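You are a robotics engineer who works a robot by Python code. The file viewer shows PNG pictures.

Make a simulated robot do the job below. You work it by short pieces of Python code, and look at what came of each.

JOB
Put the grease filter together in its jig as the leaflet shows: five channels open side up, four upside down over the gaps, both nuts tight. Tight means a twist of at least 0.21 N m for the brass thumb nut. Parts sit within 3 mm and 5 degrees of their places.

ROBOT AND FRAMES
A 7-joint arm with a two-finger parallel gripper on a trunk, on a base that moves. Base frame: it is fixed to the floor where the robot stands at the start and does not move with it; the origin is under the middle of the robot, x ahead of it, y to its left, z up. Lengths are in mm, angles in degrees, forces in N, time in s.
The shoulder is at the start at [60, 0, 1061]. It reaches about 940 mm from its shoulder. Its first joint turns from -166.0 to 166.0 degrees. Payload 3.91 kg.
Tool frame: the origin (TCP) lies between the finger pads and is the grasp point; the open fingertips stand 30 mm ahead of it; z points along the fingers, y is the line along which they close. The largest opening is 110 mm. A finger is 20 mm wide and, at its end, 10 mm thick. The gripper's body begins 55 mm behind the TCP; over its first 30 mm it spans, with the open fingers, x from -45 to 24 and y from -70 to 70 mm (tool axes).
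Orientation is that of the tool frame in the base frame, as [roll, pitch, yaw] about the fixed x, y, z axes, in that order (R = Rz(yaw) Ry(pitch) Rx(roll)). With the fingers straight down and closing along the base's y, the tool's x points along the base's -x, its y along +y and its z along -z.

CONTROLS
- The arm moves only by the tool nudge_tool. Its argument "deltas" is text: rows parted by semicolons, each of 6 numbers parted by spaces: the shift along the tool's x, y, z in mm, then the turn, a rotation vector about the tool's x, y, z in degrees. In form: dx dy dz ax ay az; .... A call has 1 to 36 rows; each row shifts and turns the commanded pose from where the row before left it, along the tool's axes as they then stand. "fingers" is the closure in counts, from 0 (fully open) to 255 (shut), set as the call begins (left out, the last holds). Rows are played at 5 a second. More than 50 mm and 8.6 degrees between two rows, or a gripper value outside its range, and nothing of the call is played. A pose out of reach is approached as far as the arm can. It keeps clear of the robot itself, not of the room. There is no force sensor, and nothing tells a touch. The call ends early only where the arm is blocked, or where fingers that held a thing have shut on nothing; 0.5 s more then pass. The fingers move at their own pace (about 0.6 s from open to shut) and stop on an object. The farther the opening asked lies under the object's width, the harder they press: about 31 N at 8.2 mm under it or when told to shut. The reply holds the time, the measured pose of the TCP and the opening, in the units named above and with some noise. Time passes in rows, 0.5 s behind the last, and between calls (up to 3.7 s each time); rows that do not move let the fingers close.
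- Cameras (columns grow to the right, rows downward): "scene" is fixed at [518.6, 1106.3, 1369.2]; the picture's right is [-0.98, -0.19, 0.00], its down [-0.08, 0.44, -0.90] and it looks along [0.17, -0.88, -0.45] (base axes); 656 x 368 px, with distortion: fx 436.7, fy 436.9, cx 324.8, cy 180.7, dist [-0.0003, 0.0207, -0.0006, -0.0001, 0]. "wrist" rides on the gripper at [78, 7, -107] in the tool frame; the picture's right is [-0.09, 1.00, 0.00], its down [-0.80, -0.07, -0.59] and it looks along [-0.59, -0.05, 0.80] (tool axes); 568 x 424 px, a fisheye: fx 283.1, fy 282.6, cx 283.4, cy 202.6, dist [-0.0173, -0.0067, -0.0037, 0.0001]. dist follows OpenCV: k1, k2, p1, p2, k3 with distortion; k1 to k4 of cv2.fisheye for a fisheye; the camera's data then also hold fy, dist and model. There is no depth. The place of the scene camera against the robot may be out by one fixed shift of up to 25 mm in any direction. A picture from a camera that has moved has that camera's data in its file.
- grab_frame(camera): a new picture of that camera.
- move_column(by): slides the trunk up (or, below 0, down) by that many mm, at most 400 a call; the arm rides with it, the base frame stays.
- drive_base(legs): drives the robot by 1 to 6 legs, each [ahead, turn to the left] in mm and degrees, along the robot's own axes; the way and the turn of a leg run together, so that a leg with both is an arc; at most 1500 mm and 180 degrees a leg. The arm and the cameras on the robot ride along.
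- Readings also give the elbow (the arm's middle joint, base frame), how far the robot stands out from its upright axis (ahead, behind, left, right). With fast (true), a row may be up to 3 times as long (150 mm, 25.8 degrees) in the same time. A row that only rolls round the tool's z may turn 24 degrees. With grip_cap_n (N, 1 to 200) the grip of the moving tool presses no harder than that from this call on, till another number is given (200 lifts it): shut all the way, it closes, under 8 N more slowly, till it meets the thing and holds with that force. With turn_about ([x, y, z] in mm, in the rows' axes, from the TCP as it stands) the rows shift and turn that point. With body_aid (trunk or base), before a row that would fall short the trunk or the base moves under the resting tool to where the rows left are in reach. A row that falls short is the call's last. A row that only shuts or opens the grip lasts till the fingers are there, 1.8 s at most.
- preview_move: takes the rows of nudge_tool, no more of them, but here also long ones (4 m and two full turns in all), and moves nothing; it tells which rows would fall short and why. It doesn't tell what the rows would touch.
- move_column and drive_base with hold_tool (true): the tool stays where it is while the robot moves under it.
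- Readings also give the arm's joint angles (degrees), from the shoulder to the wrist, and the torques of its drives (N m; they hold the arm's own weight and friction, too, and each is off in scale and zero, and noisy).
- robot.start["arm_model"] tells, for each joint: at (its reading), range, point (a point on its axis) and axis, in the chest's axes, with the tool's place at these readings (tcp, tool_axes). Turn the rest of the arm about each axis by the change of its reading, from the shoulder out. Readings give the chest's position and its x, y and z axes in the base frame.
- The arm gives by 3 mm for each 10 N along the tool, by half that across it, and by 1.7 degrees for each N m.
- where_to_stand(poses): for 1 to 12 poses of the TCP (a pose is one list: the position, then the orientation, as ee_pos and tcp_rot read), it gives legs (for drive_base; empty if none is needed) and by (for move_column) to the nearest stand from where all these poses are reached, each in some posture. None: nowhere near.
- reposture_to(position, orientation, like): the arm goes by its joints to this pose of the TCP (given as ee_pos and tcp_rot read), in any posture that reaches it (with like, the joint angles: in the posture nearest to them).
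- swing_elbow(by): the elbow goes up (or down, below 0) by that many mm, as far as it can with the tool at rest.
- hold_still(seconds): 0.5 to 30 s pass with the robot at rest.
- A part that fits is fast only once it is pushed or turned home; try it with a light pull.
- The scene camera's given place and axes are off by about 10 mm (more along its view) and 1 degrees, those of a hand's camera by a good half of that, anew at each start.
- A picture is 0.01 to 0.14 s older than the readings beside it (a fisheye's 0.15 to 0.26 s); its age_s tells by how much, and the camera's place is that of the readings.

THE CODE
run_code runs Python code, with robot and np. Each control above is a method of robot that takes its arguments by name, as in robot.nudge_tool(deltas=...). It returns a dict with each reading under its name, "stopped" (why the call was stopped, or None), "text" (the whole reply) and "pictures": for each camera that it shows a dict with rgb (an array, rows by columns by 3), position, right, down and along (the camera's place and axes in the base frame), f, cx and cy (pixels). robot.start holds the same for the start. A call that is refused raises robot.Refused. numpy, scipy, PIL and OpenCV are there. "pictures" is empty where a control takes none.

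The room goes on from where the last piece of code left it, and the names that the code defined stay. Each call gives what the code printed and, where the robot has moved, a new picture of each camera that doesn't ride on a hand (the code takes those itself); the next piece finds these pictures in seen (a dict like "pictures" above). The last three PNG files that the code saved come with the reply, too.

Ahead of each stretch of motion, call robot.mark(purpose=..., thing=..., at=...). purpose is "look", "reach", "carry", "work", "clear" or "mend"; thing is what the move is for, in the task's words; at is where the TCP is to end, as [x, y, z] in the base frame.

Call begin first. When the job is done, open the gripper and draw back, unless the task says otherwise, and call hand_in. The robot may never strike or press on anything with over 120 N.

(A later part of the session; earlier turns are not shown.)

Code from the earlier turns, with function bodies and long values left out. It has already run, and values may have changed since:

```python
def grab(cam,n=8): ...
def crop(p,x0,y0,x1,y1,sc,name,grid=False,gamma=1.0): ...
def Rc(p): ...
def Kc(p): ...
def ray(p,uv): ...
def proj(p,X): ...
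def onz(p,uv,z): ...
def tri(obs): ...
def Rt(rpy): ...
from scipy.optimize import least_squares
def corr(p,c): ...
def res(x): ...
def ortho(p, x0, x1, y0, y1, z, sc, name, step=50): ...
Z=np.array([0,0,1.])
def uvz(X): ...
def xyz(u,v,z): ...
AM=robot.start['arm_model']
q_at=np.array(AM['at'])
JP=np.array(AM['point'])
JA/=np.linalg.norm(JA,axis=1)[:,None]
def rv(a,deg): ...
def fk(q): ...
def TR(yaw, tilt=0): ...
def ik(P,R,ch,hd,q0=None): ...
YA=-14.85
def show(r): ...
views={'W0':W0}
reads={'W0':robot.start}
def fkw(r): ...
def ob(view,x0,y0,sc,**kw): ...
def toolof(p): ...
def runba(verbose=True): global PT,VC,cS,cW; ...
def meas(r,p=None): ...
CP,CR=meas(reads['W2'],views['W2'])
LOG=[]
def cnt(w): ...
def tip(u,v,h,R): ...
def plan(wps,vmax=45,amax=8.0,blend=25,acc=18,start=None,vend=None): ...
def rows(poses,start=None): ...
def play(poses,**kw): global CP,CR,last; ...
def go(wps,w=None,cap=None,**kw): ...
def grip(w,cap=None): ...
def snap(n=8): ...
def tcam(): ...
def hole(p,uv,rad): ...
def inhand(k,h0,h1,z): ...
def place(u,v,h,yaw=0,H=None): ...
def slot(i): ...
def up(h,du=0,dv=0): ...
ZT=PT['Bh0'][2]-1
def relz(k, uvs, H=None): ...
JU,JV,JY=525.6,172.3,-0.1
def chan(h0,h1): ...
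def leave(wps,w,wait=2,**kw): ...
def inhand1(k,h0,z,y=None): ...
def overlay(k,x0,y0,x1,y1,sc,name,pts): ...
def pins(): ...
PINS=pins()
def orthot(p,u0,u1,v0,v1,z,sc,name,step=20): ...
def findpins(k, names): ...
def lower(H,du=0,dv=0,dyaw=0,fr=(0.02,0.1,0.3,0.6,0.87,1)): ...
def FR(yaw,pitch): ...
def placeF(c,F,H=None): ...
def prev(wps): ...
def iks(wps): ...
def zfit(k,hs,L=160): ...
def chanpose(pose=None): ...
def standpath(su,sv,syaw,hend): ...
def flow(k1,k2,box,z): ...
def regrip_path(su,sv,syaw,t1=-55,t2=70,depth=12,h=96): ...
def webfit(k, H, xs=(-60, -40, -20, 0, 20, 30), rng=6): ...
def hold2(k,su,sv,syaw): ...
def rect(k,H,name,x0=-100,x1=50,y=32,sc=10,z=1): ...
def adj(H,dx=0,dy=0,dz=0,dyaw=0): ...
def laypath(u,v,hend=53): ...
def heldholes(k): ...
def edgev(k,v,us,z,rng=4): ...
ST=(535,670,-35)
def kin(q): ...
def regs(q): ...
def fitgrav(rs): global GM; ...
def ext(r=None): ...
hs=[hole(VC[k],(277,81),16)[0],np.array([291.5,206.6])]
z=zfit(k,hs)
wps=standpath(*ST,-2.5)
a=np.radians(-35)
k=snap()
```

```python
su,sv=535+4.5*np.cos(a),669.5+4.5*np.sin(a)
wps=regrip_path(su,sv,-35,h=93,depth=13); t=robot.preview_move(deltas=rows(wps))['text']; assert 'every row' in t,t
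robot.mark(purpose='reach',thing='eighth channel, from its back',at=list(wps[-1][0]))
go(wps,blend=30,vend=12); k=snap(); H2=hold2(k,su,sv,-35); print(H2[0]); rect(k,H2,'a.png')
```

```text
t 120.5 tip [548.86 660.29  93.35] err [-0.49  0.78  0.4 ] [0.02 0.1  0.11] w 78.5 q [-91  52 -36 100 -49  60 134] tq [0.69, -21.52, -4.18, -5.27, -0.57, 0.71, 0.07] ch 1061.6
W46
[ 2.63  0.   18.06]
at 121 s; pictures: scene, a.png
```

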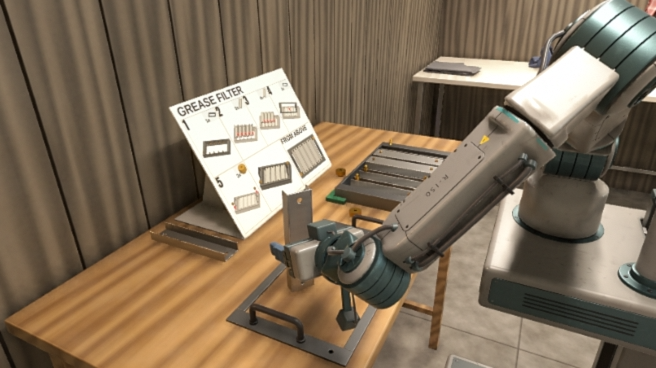

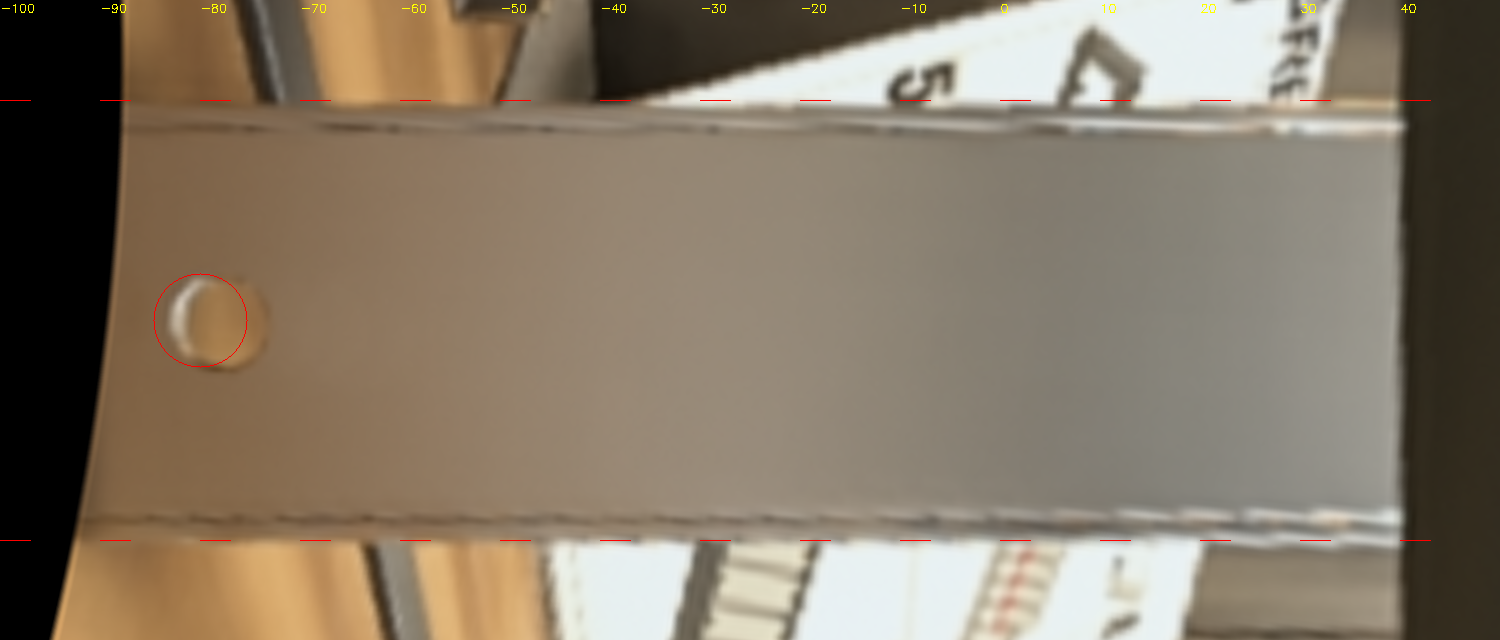

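```python
def laypath(u,v,hend=53):
    c,yaw,pt,_=chanpose(); w=[up(22)]
    for f,m in zip((.2,.4,.6,.8,1),(45,68,78,80,55)):
        th=np.radians(90*(1-f)); g=f**1.3; w.append(placeF((c[0]+(u-c[0])*g,c[1]+(v-c[1])*g,95*np.sin(th)+19*np.cos(th)+m),FR(yaw+(JY-yaw)*f,-90*(1-f))))
    return w+[placeF((u,v,hend),FR(JY,0))]
grip(0); assert 42<last['width']<45; HOLD=adj(H2,1.1,0,-1.5,0)
u,v=slot(2.5); wps=laypath(u,v-.6); robot.mark(purpose='carry',thing='eighth channel, upside down',at=list(place(u,v,29,JY)[0]))
go(wps,blend=12,vend=7); k=snap(); overlay(k,0,0,568,260,3,'a.png',list(PINS.values())); print(heldholes(k),u,v); rect(k,HOLD,'b.png')
d=findpins(k,['qN1','qN3']); print(heldholes(k)-[*d,0]); overlay(k,150,0,420,70,6,'c.png',list(PINS.values()))
```

```text
t 121.6 tip [548.95 660.42  92.96] err [-0.41  0.92 -0.04] [-0.13  0.07  0.14] w 42.9 q [-91  52 -36 100 -49  61 134] tq [0.08, -21.25, -3.8, -5.71, -0.52, 0.6, 0.04] ch 1061.6
t 125.7 tip [522.07 201.59  44.19] err [-0.82  0.94  1.8 ] [-0.07  0.05  0.14] w 42.9 q [-12  33 -32 113  12  59 -26] tq [0.25, -17.49, -1.75, -6.47, -0.02, 0.45, 0.06] ch 1061.8
W47
[[444.87 201.81  54.97]
 [604.87 201.85  54.77]] 525.650614522611 201.3
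qN1 [178.55  45.2 ] score 27 seen-known [-1.81  0.21]
qN3 [374.69  29.11] score 34 seen-known [-2.53  0.17]
[[447.04 201.62  54.97]
 [607.04 201.66  54.77]]
at 126 s; pictures: scene, a.png, b.png, c.png
```

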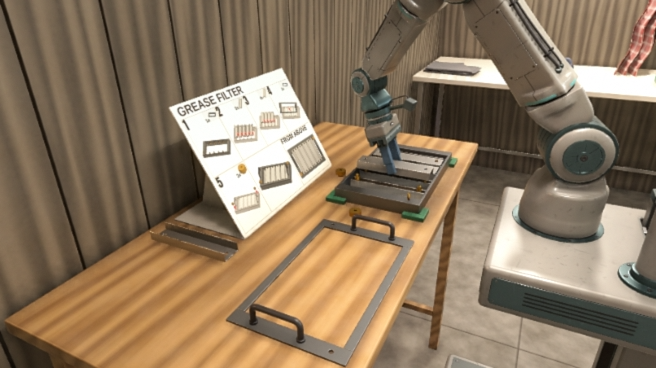

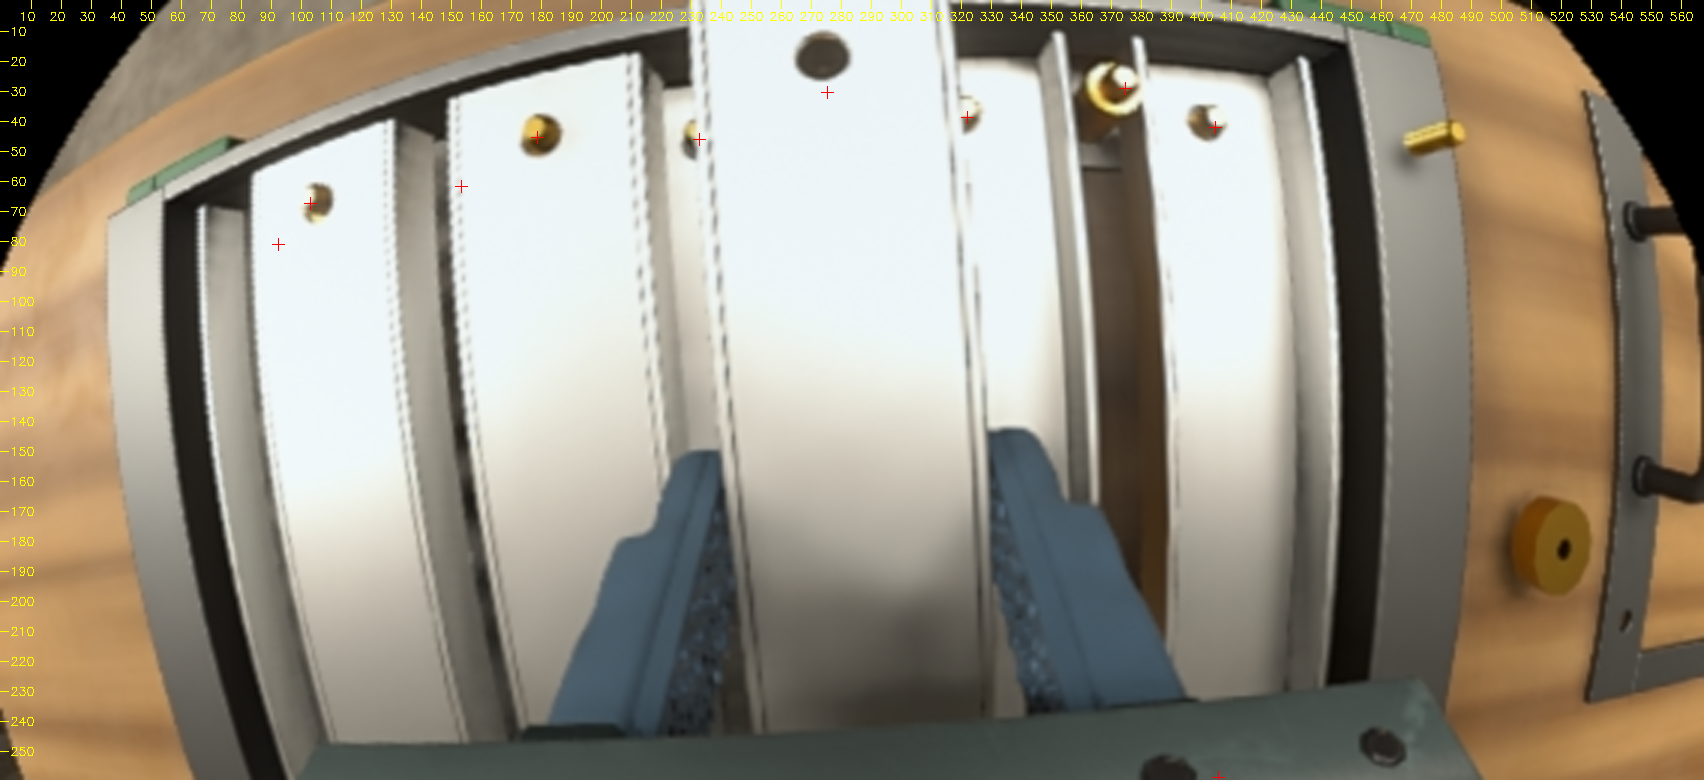

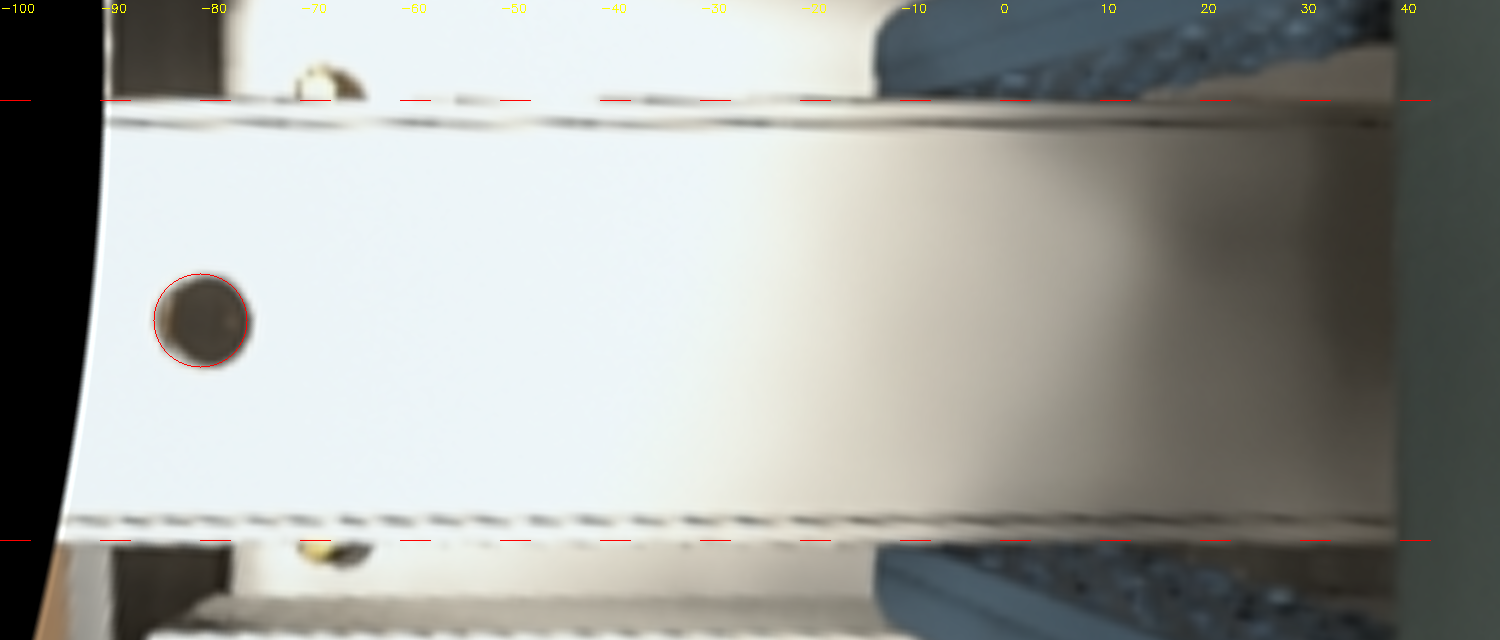

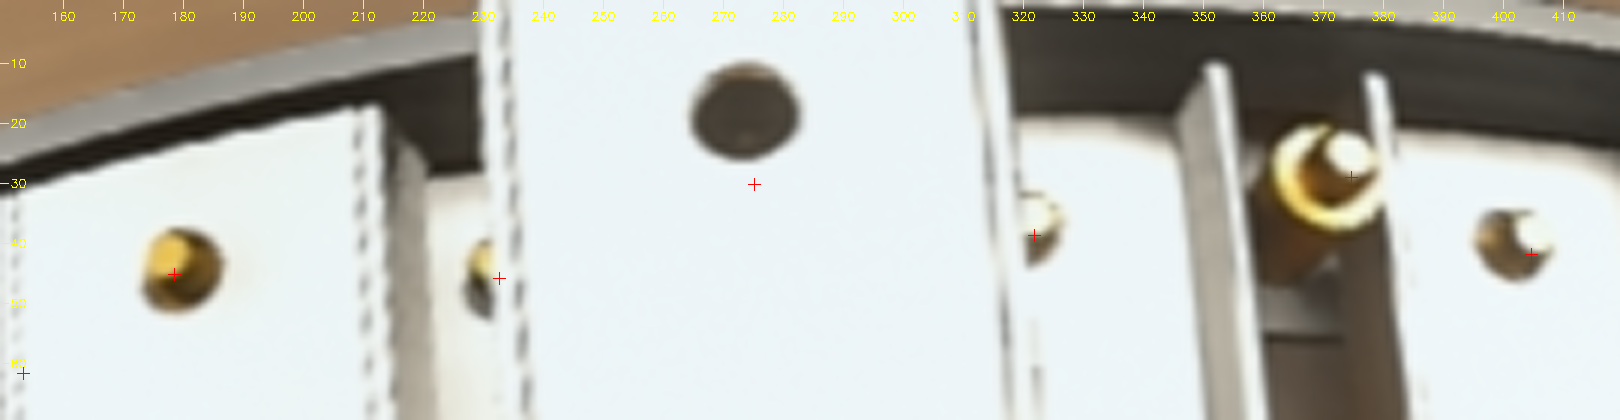

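```python
lower(25,-1.1,0.1,fr=(0.04,0.22,0.55,0.85,1)); k=snap(); ext(); print(heldholes(k)); rect(k,HOLD,'b.png'); crop(grab('scene'),320,110,470,220,7,'c.png',10);
```

```text
t 127.0 tip [520.98 200.69  18.92] err [-0.84 -0.06  1.54] [-0.08 -0.01  0.1 ] w 42.9 q [-10  36 -30 114  14  55 -27] tq [0.44, -18.78, -1.53, -5.97, 0.02, 0.51, 0.03] ch 1061.8
W48
resid [ 0.15 -0.82  0.4  -0.18  0.02  0.11 -0.03] force on tip (chest axes) [-0.16 -0.4  -1.5 ]
[[443.9  200.29  29.4 ]
 [603.9  200.19  29.44]]
at 127 s; pictures: scene, b.png, c.png
```

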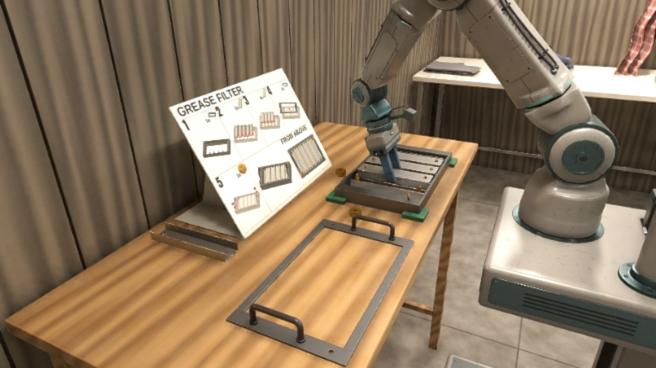

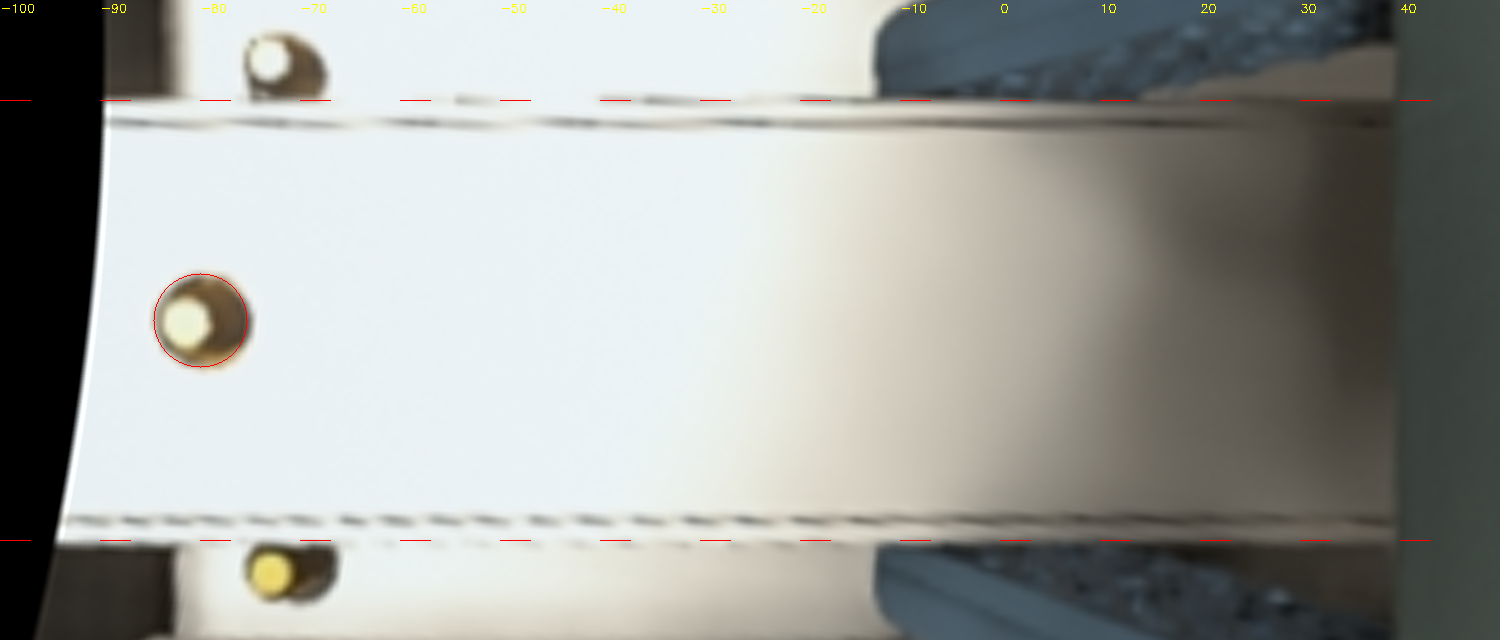

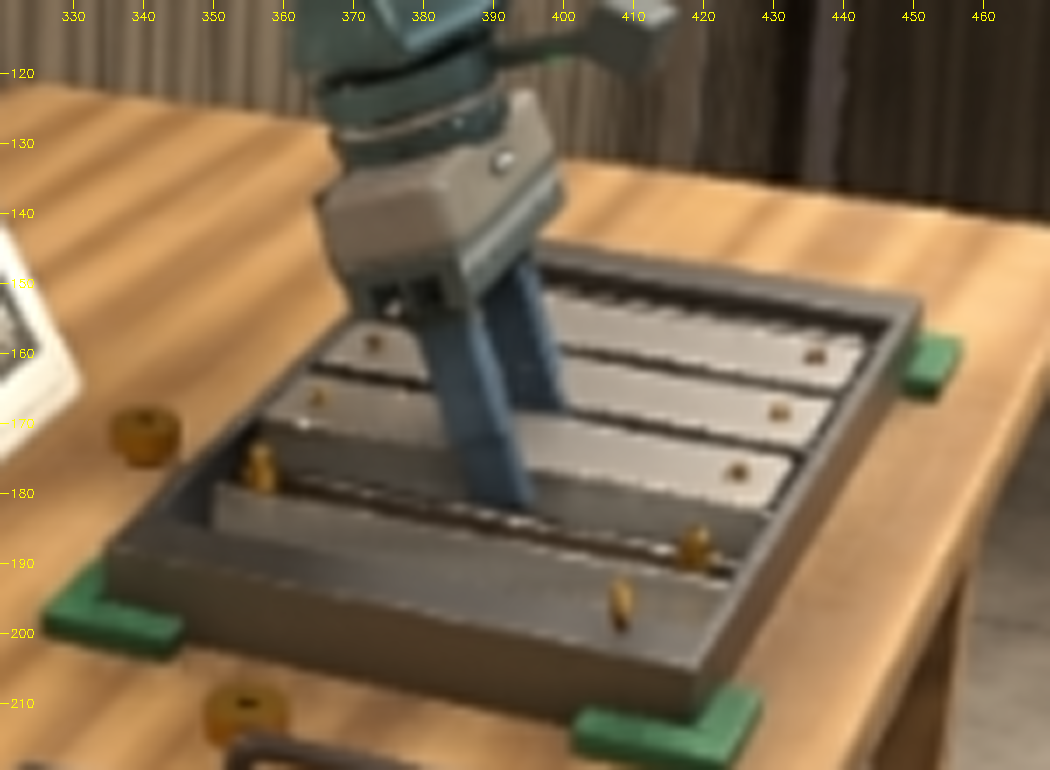

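```python
e0,e1=(725.8,644.3),(885.8,646.8); c,d,n,yw=chan(e0,e1); g=c-26*d; R=TR(YA+yw,35)
wps=[up(60),tip(600,470,90,TR(YA,8)),tip(g[0]-70,g[1],70,R),tip(*g,42,R)]
robot.mark(purpose='clear',thing='eighth channel',at=list(up(30)[0]))
play([up(-1)],fingers=cnt(49))
robot.mark(purpose='reach',thing='ninth channel',at=list(tip(*g,9,R)[0])); assert last['width']>47
go(wps,blend=20,vend=12); k=snap(); crop(views[k],0,0,568,260,3,'a.png',20);
p=VC[k]; pr=proj(p,[xyz(*e0,ZT+1),xyz(*e1,ZT+1)]); print(pr); crop(grab('scene'),130,130,320,290,5,'c.png',10);
```

```text
t 127.6 tip [521.01 201.01  18.  ] err [-0.79  0.27  1.62] [-0.07  0.04  0.18] w 49.1 q [-10  36 -30 113  14  55 -27] tq [0.07, -18.1, -1.54, -5.76, -0.03, 0.45, 0.05] ch 1061.8
t 131.6 tip [778.18 646.7   42.61] err [-1.55  1.59  0.66] [-0.16  0.15  0.1 ] w 49.1 q [-54  52 -32  82  10  22  30] tq [-0.15, -24.98, -3.41, -7.58, 0.02, -0.6, 0.04] ch 1061.8
W49
[[272.4   36.22]
 [288.36 173.97]]
at 132 s; pictures: scene, a.png, c.png
```

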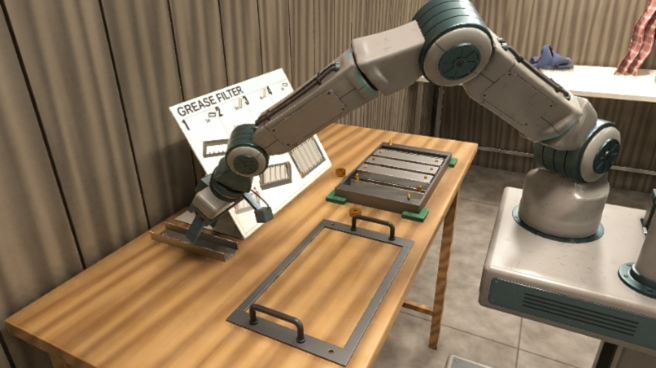

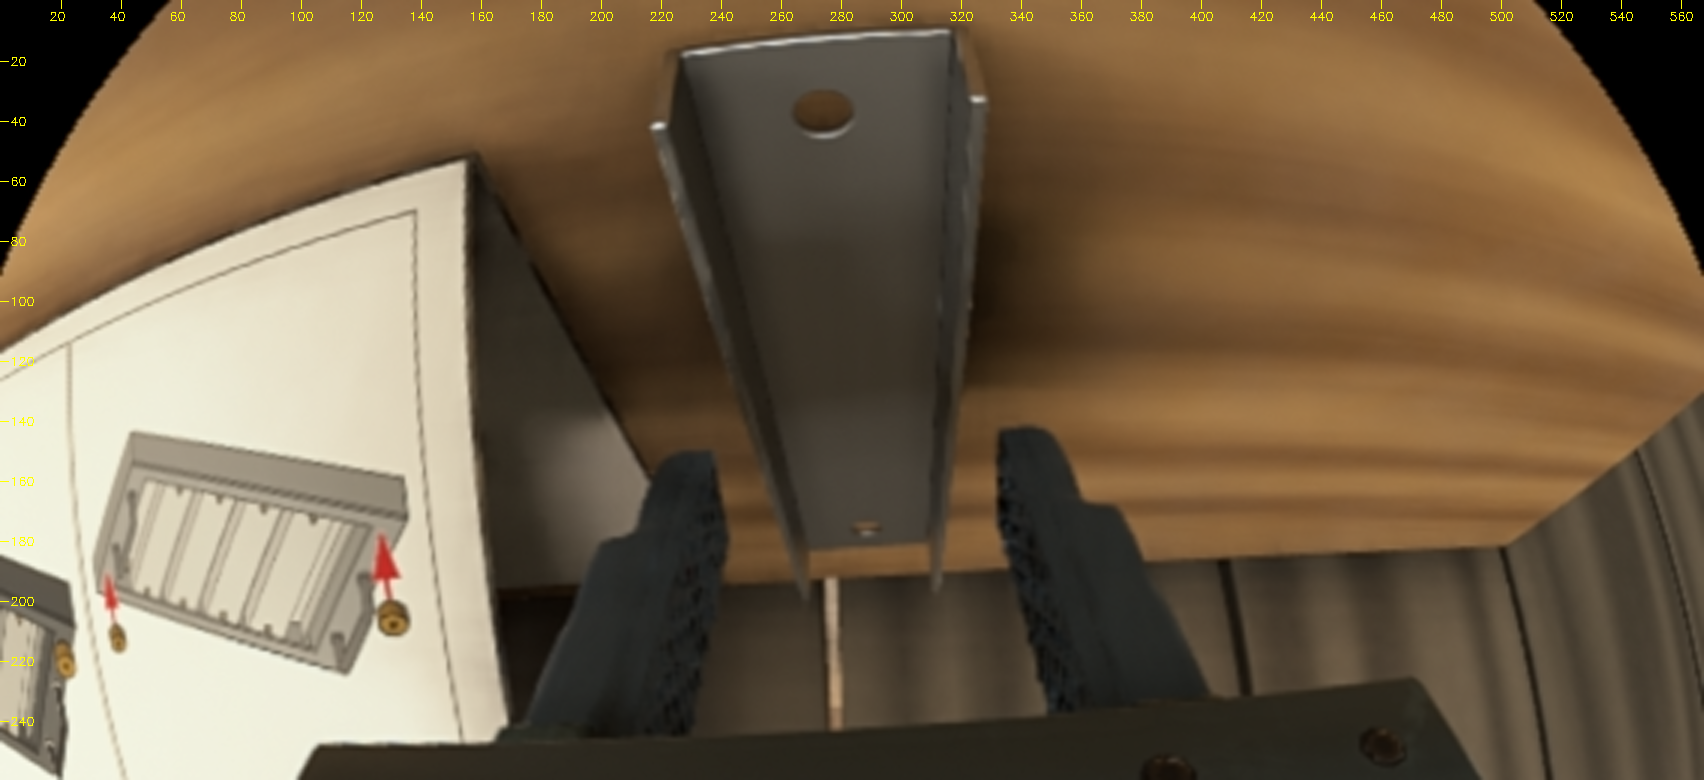

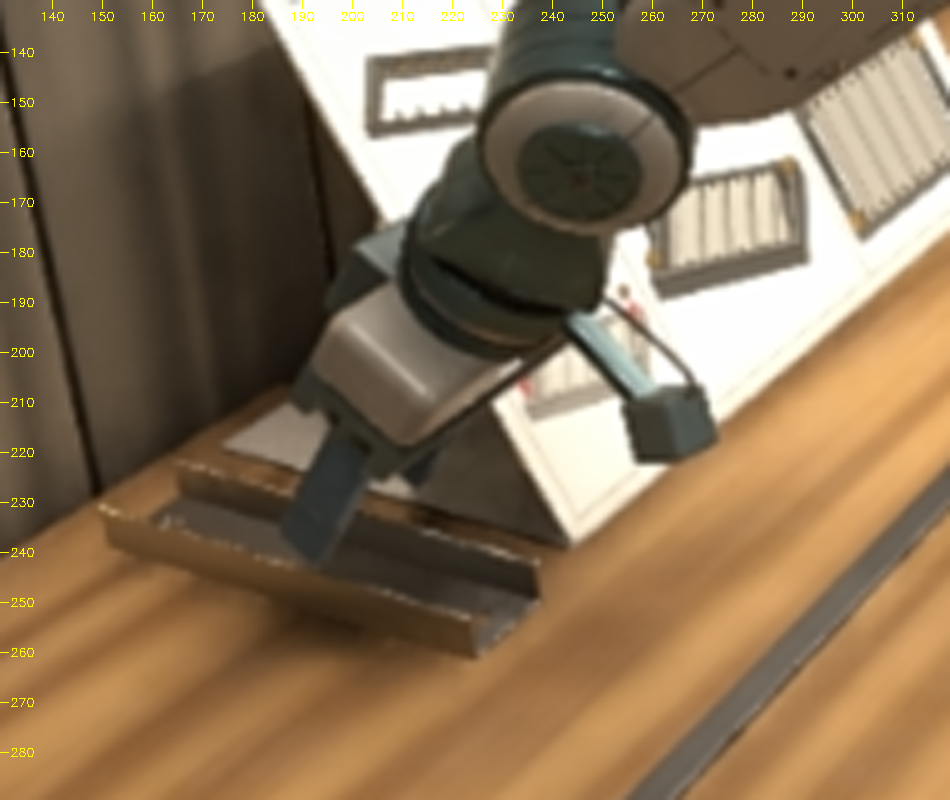

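```python
hs=[hole(p,(274,36),14)[0],hole(p,(288.3,175),6)[0]]; z=zfit(k,hs); hh=uvz(onz(p,hs,z)); print(hs,hh,z-ZT)
c,d,n,yw=chan(*hh); g=c-25*d; R=TR(YA+yw,35); print(g,yw); assert abs(yw-.7)<1.5
go([tip(g[0],g[1]-.8,9,R)],w=54,acc=10,vend=8)
grip(0); k=snap(); crop(views[k],150,20,420,250,5,'a.png',10); ext();
```

```text
[array([273.74,  36.41]), array([288.34, 174.98])] [[724.86 644.96 860.65]
 [884.85 646.72 860.65]] 2.470026038799915
[779.86 645.57] 0.6317889445289451
t 132.8 tip [778.95 644.53   9.15] err [-0.82 -0.27  0.21] [-0.14  0.2   0.32] w 54.3 q [-53  55 -31  83  11  18  30] tq [0.45, -24.7, -2.94, -7.77, 0.06, -0.51, -0.02] ch 1061.8
t 133.7 tip [779.02 644.2    9.17] err [-0.76 -0.41  0.22] [-0.36  0.18 -0.  ] w 43.4 q [-53  55 -32  83  11  19  30] tq [0.02, -25.32, -3.0, -7.52, -0.01, -0.37, 0.05] ch 1061.8
W50
resid [-0.27 -0.53  0.6   0.07 -0.06  0.21  0.04] force on tip (chest axes) [ 1.79  0.19 -1.01]
at 134 s; pictures: scene, a.png
```

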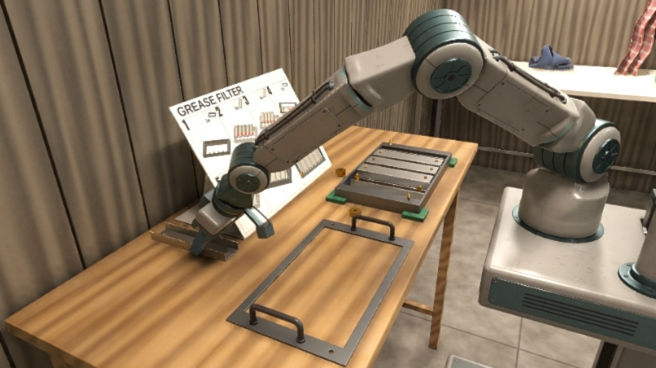

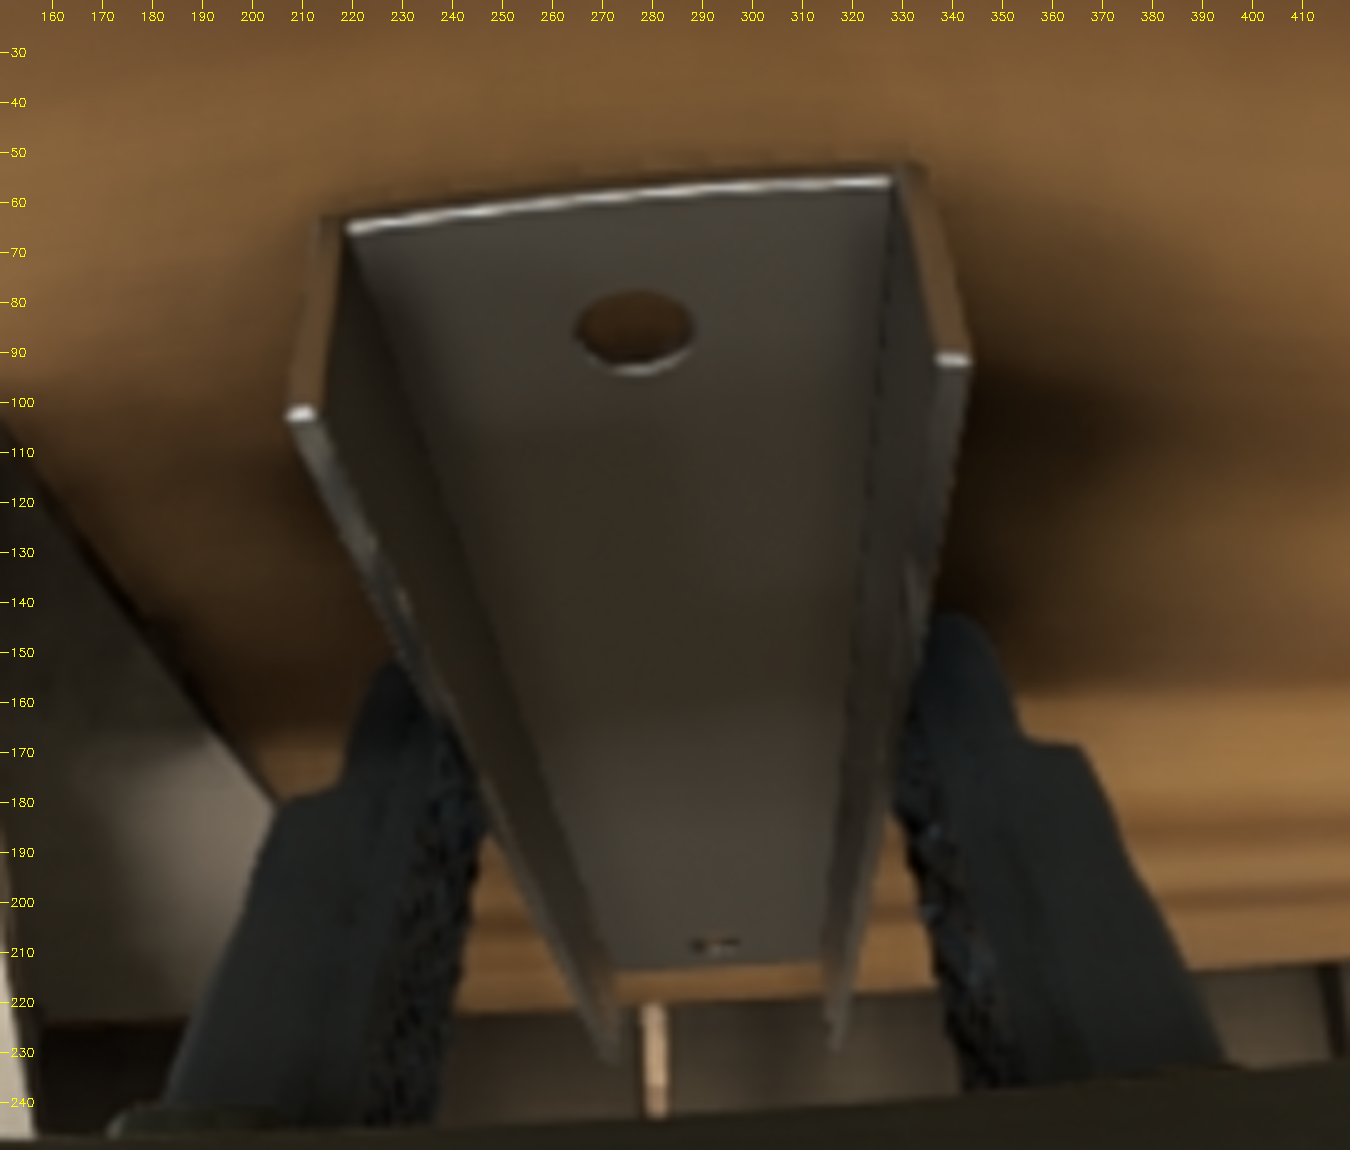

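```python
hs=[hole(VC[k],(276.5,85),16)[0],np.array([292.4,206.5])]; z=zfit(k,hs); print(z-ZT); HOLD=inhand(k,*hs,z)
wps=standpath(*ST,-3.2); wps[0]=up(28,-12,3); wps[-1]=placeF((535,670,91.7),FR(-35,89.9)); wps[-2]=placeF((535,670,123),FR(-35,89.9))
robot.mark(purpose='carry',thing='ninth channel, to stand it on end for turning over',at=list(wps[-1][0]))
go(wps,blend=14,vend=4); k=snap(); crop(views[k],0,0,568,260,3,'a.png',20); print(chanpose(toolof(views[k]))); ext();
```

```text
0.48344188836267676
holes [727.62 642.79 858.66] [887.59 645.68 858.66] 160.0
in hand [-18.02  -0.04  53.61] [-0.82  0.01  0.57]
t 138.0 tip [542.3  666.04 121.47] err [-0.26  0.89  1.38] [ 0.19  0.15 -0.14] w 43.4 q [-32  47 -13  80  52  94  39] tq [0.47, -22.95, 0.14, -7.38, 0.58, 0.49, 0.11] ch 1061.3
W51
(array([534.97, 670.7 ,  92.98]), np.float64(-35.11661238196637), np.float64(90.11047973282216), np.float64(0.04169428642376693))
resid [ 0.18  1.74  0.24  0.04 -0.23 -0.31  0.08] force on tip (chest axes) [ 0.02 -0.24  2.28]
at 138 s; pictures: scene, a.png
```

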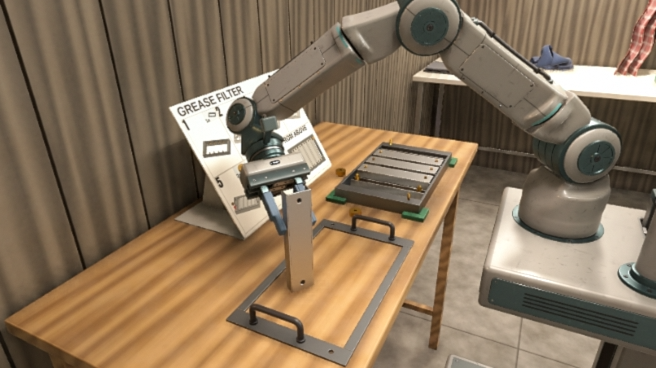

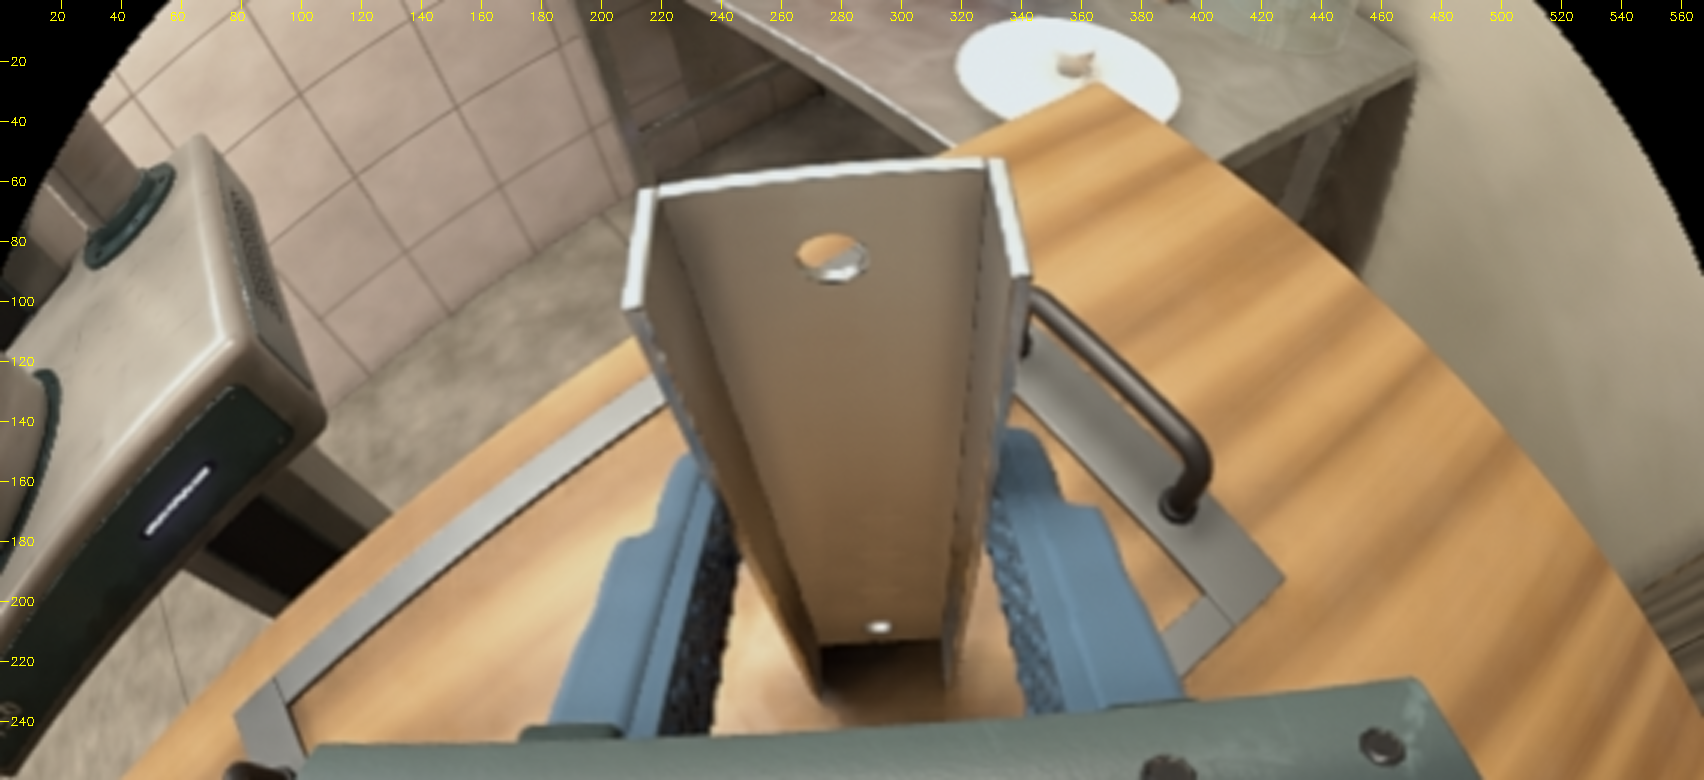

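```python
sA=grab('scene'); robot.mark(purpose='clear',thing='ninth channel, standing on end',at=list(CP))
grip(78); sB=grab('scene'); df=np.abs(sA['rgb'][190:260,288:312]-sB['rgb'][190:260,288:312]).mean(); print(df); assert df<8
su,sv=535+5*np.cos(a),670+5*np.sin(a)
wps=regrip_path(su,sv,-35,h=93,depth=13); t=robot.preview_move(deltas=rows(wps))['text']; assert 'every row' in t,t
robot.mark(purpose='reach',thing='ninth channel, from its back',at=list(wps[-1][0]))
go(wps,blend=30,vend=12); k=snap(); H2=hold2(k,su,sv,-35); print(H2[0]); rect(k,H2,'a.png')
```

```text
t 138.9 tip [542.84 664.18 119.19] err [ 0.29 -0.86 -0.82] [-0.09  0.13 -0.08] w 78.2 q [-32  48 -13  80  52  94  39] tq [-0.29, -24.52, -0.02, -7.52, 0.7, 0.73, 0.09] ch 1060.7
3.8744543
t 143.1 tip [547.97 658.78  93.04] err [-1.73 -0.81  0.  ] [-0.19  0.05 -0.12] w 78.2 q [-106   67  -61  100  -20   49  113] tq [0.18, -21.3, -7.38, -4.01, -0.59, 0.45, 0.03] ch 1060.4
W52
[ 2.39  0.   18.34]
at 143 s; pictures: scene, a.png
```

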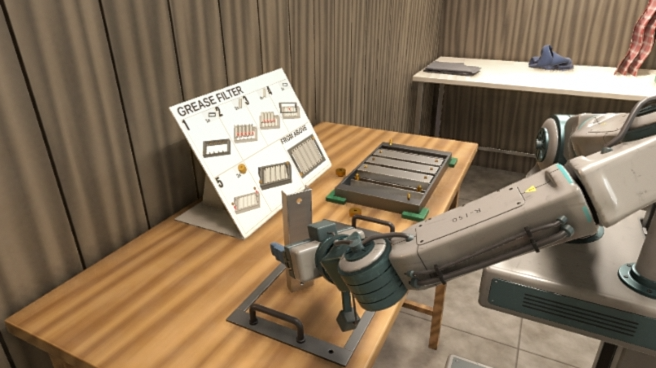

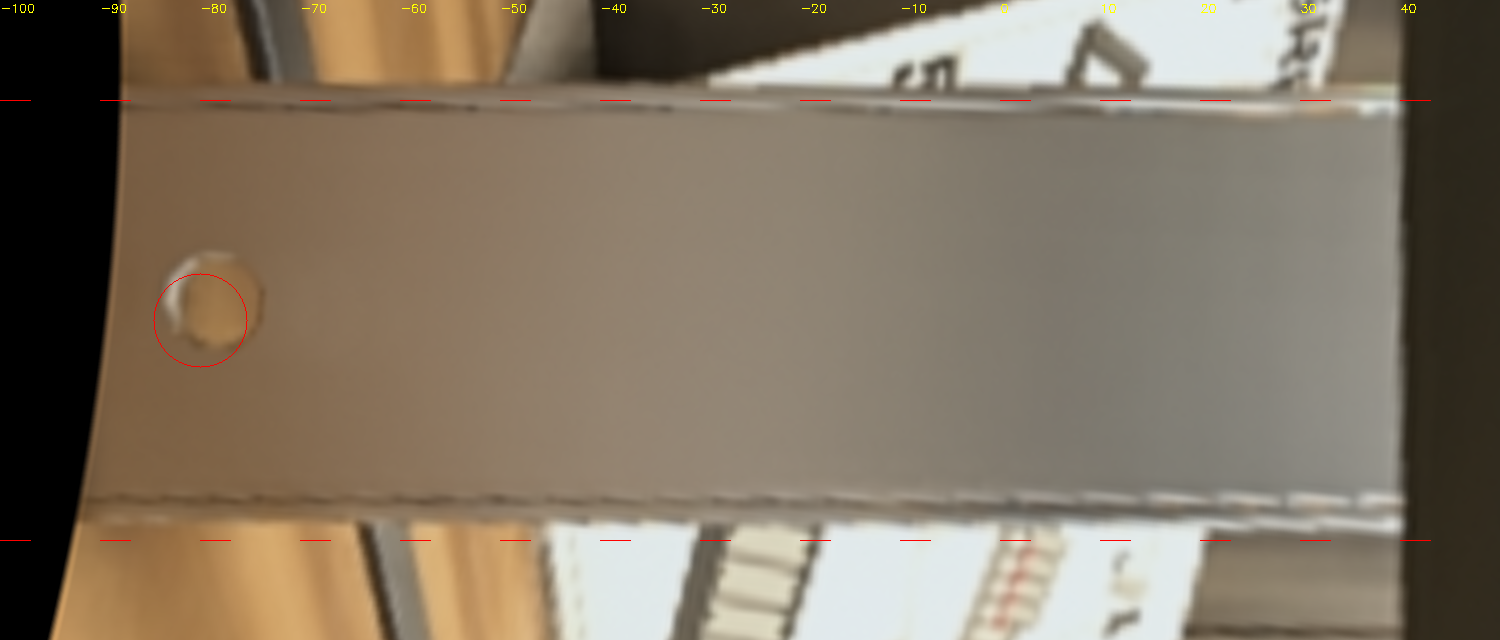

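```python
play([(CP+1.5*CR[:,1],CR)]*3,fingers=255); assert 42<last['width']<45; HOLD=adj(H2,0.7,0,-1.4,0)
u,v=slot(3.5); wps=laypath(u-.7,v-.8); t=robot.preview_move(deltas=rows(wps))['text']; assert 'every row' in t,t
robot.mark(purpose='carry',thing='ninth channel, upside down',at=list(place(u,v,29,JY)[0]))
go(wps,blend=12,vend=7); k=snap(); overlay(k,0,0,568,260,3,'a.png',list(PINS.values())+[PT['stL']]); print(heldholes(k),u,v); rect(k,HOLD,'b.png')
d=findpins(k,['qN2']); print(heldholes(k)-[*d,0]); overlay(k,150,0,440,70,6,'c.png',list(PINS.values())+[PT['stL']])
```

```text
t 144.1 tip [549.78 659.96  92.75] err [-0.81 -0.92 -0.26] [-0.1   0.06 -0.02] w 43.1 q [-106   67  -61  100  -20   49  113] tq [0.5, -20.77, -7.04, -3.52, -0.51, 0.53, 0.0] ch 1060.4
t 148.1 tip [521.85 257.63  43.15] err [-0.79 -0.71  0.53] [-0.34 -0.03 -0.02] w 43.1 q [-25  34 -39 115  19  59 -25] tq [0.36, -17.19, -1.9, -6.41, 0.0, 0.42, 0.06] ch 1061.1
W53
[[444.46 257.86  53.44]
 [604.46 257.53  53.52]] 525.7518435678331 259.3
qN2 [180.9   44.45] score 27 seen-known [0.54 0.14]
[[443.93 257.72  53.44]
 [603.93 257.39  53.52]]
at 148 s; pictures: scene, a.png, b.png, c.png
```

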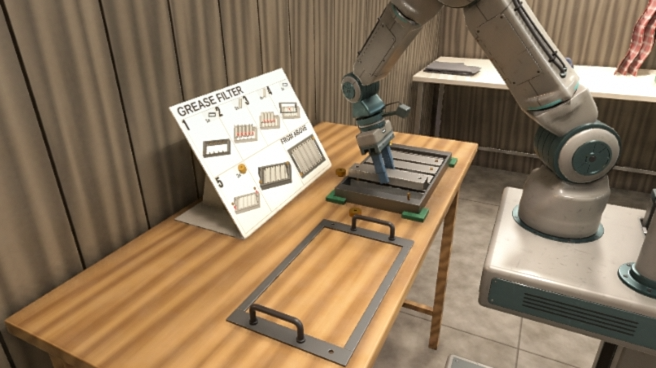

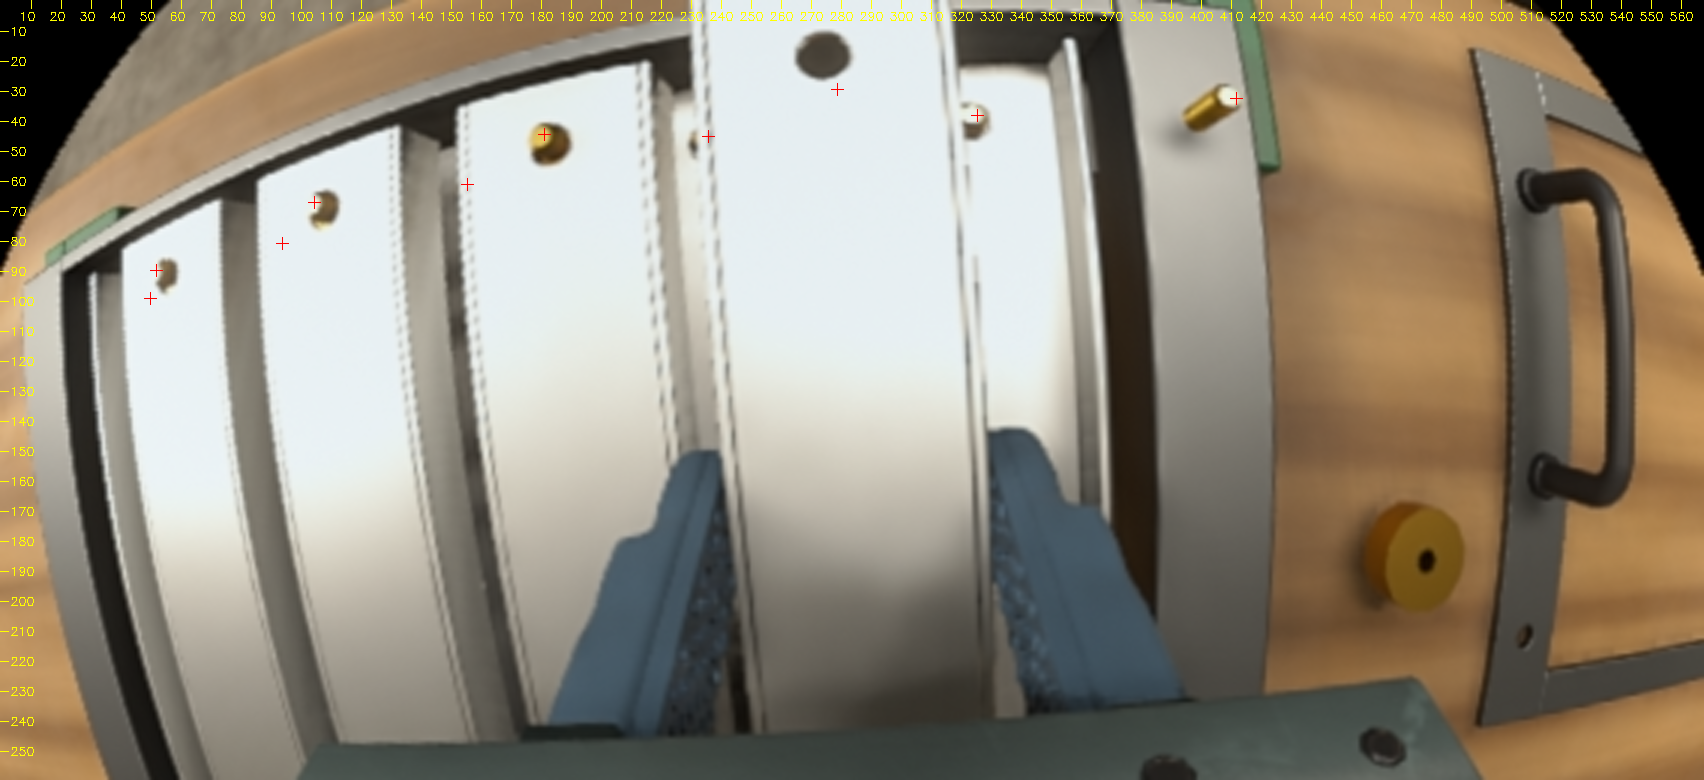

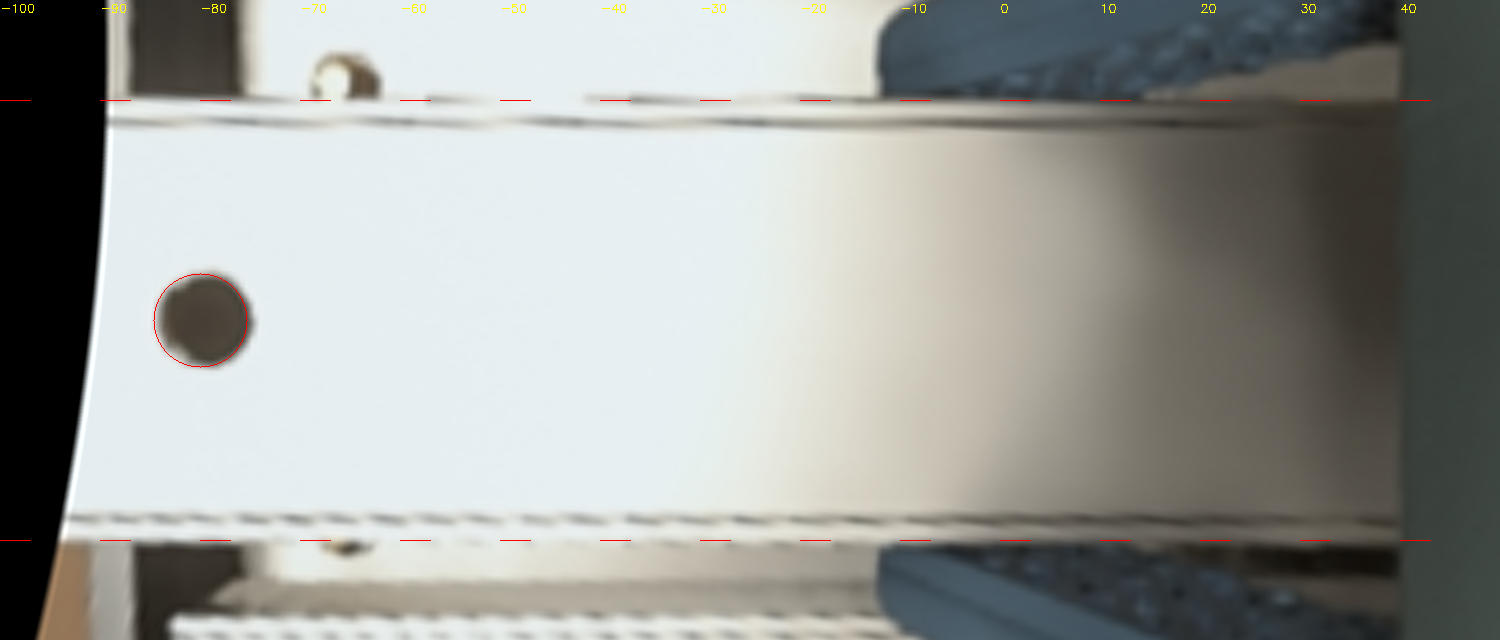

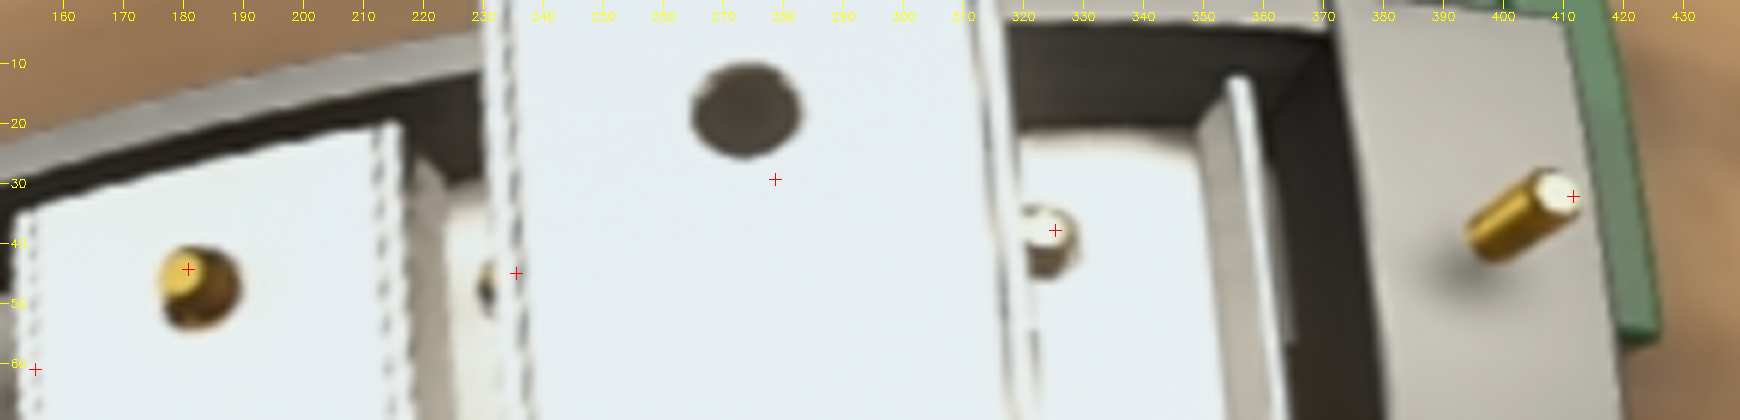

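```python
lower(25,0.9,0.9,fr=(0.04,0.22,0.55,0.85,1)); k=snap(); ext(); print(heldholes(k)); rect(k,HOLD,'b.png'); crop(grab('scene'),320,110,470,250,7,'c.png',10); crop(views['W18'],420,20,568,230,6,'a.png',10);
```

```text
t 149.5 tip [521.53 257.96  19.06] err [-2.03 -1.25  1.46] [-0.37 -0.08  0.07] w 43.1 q [-23  36 -37 116  20  56 -26] tq [0.25, -17.96, -1.93, -6.18, 0.09, 0.32, 0.07] ch 1061.0
W54
resid [-0.04 -0.51  0.62 -0.58  0.09 -0.08  0.05] force on tip (chest axes) [-0.85 -0.49 -0.6 ]
[[444.26 258.55  29.34]
 [604.26 258.41  29.57]]
at 149 s; pictures: scene, b.png, c.png, a.png
```

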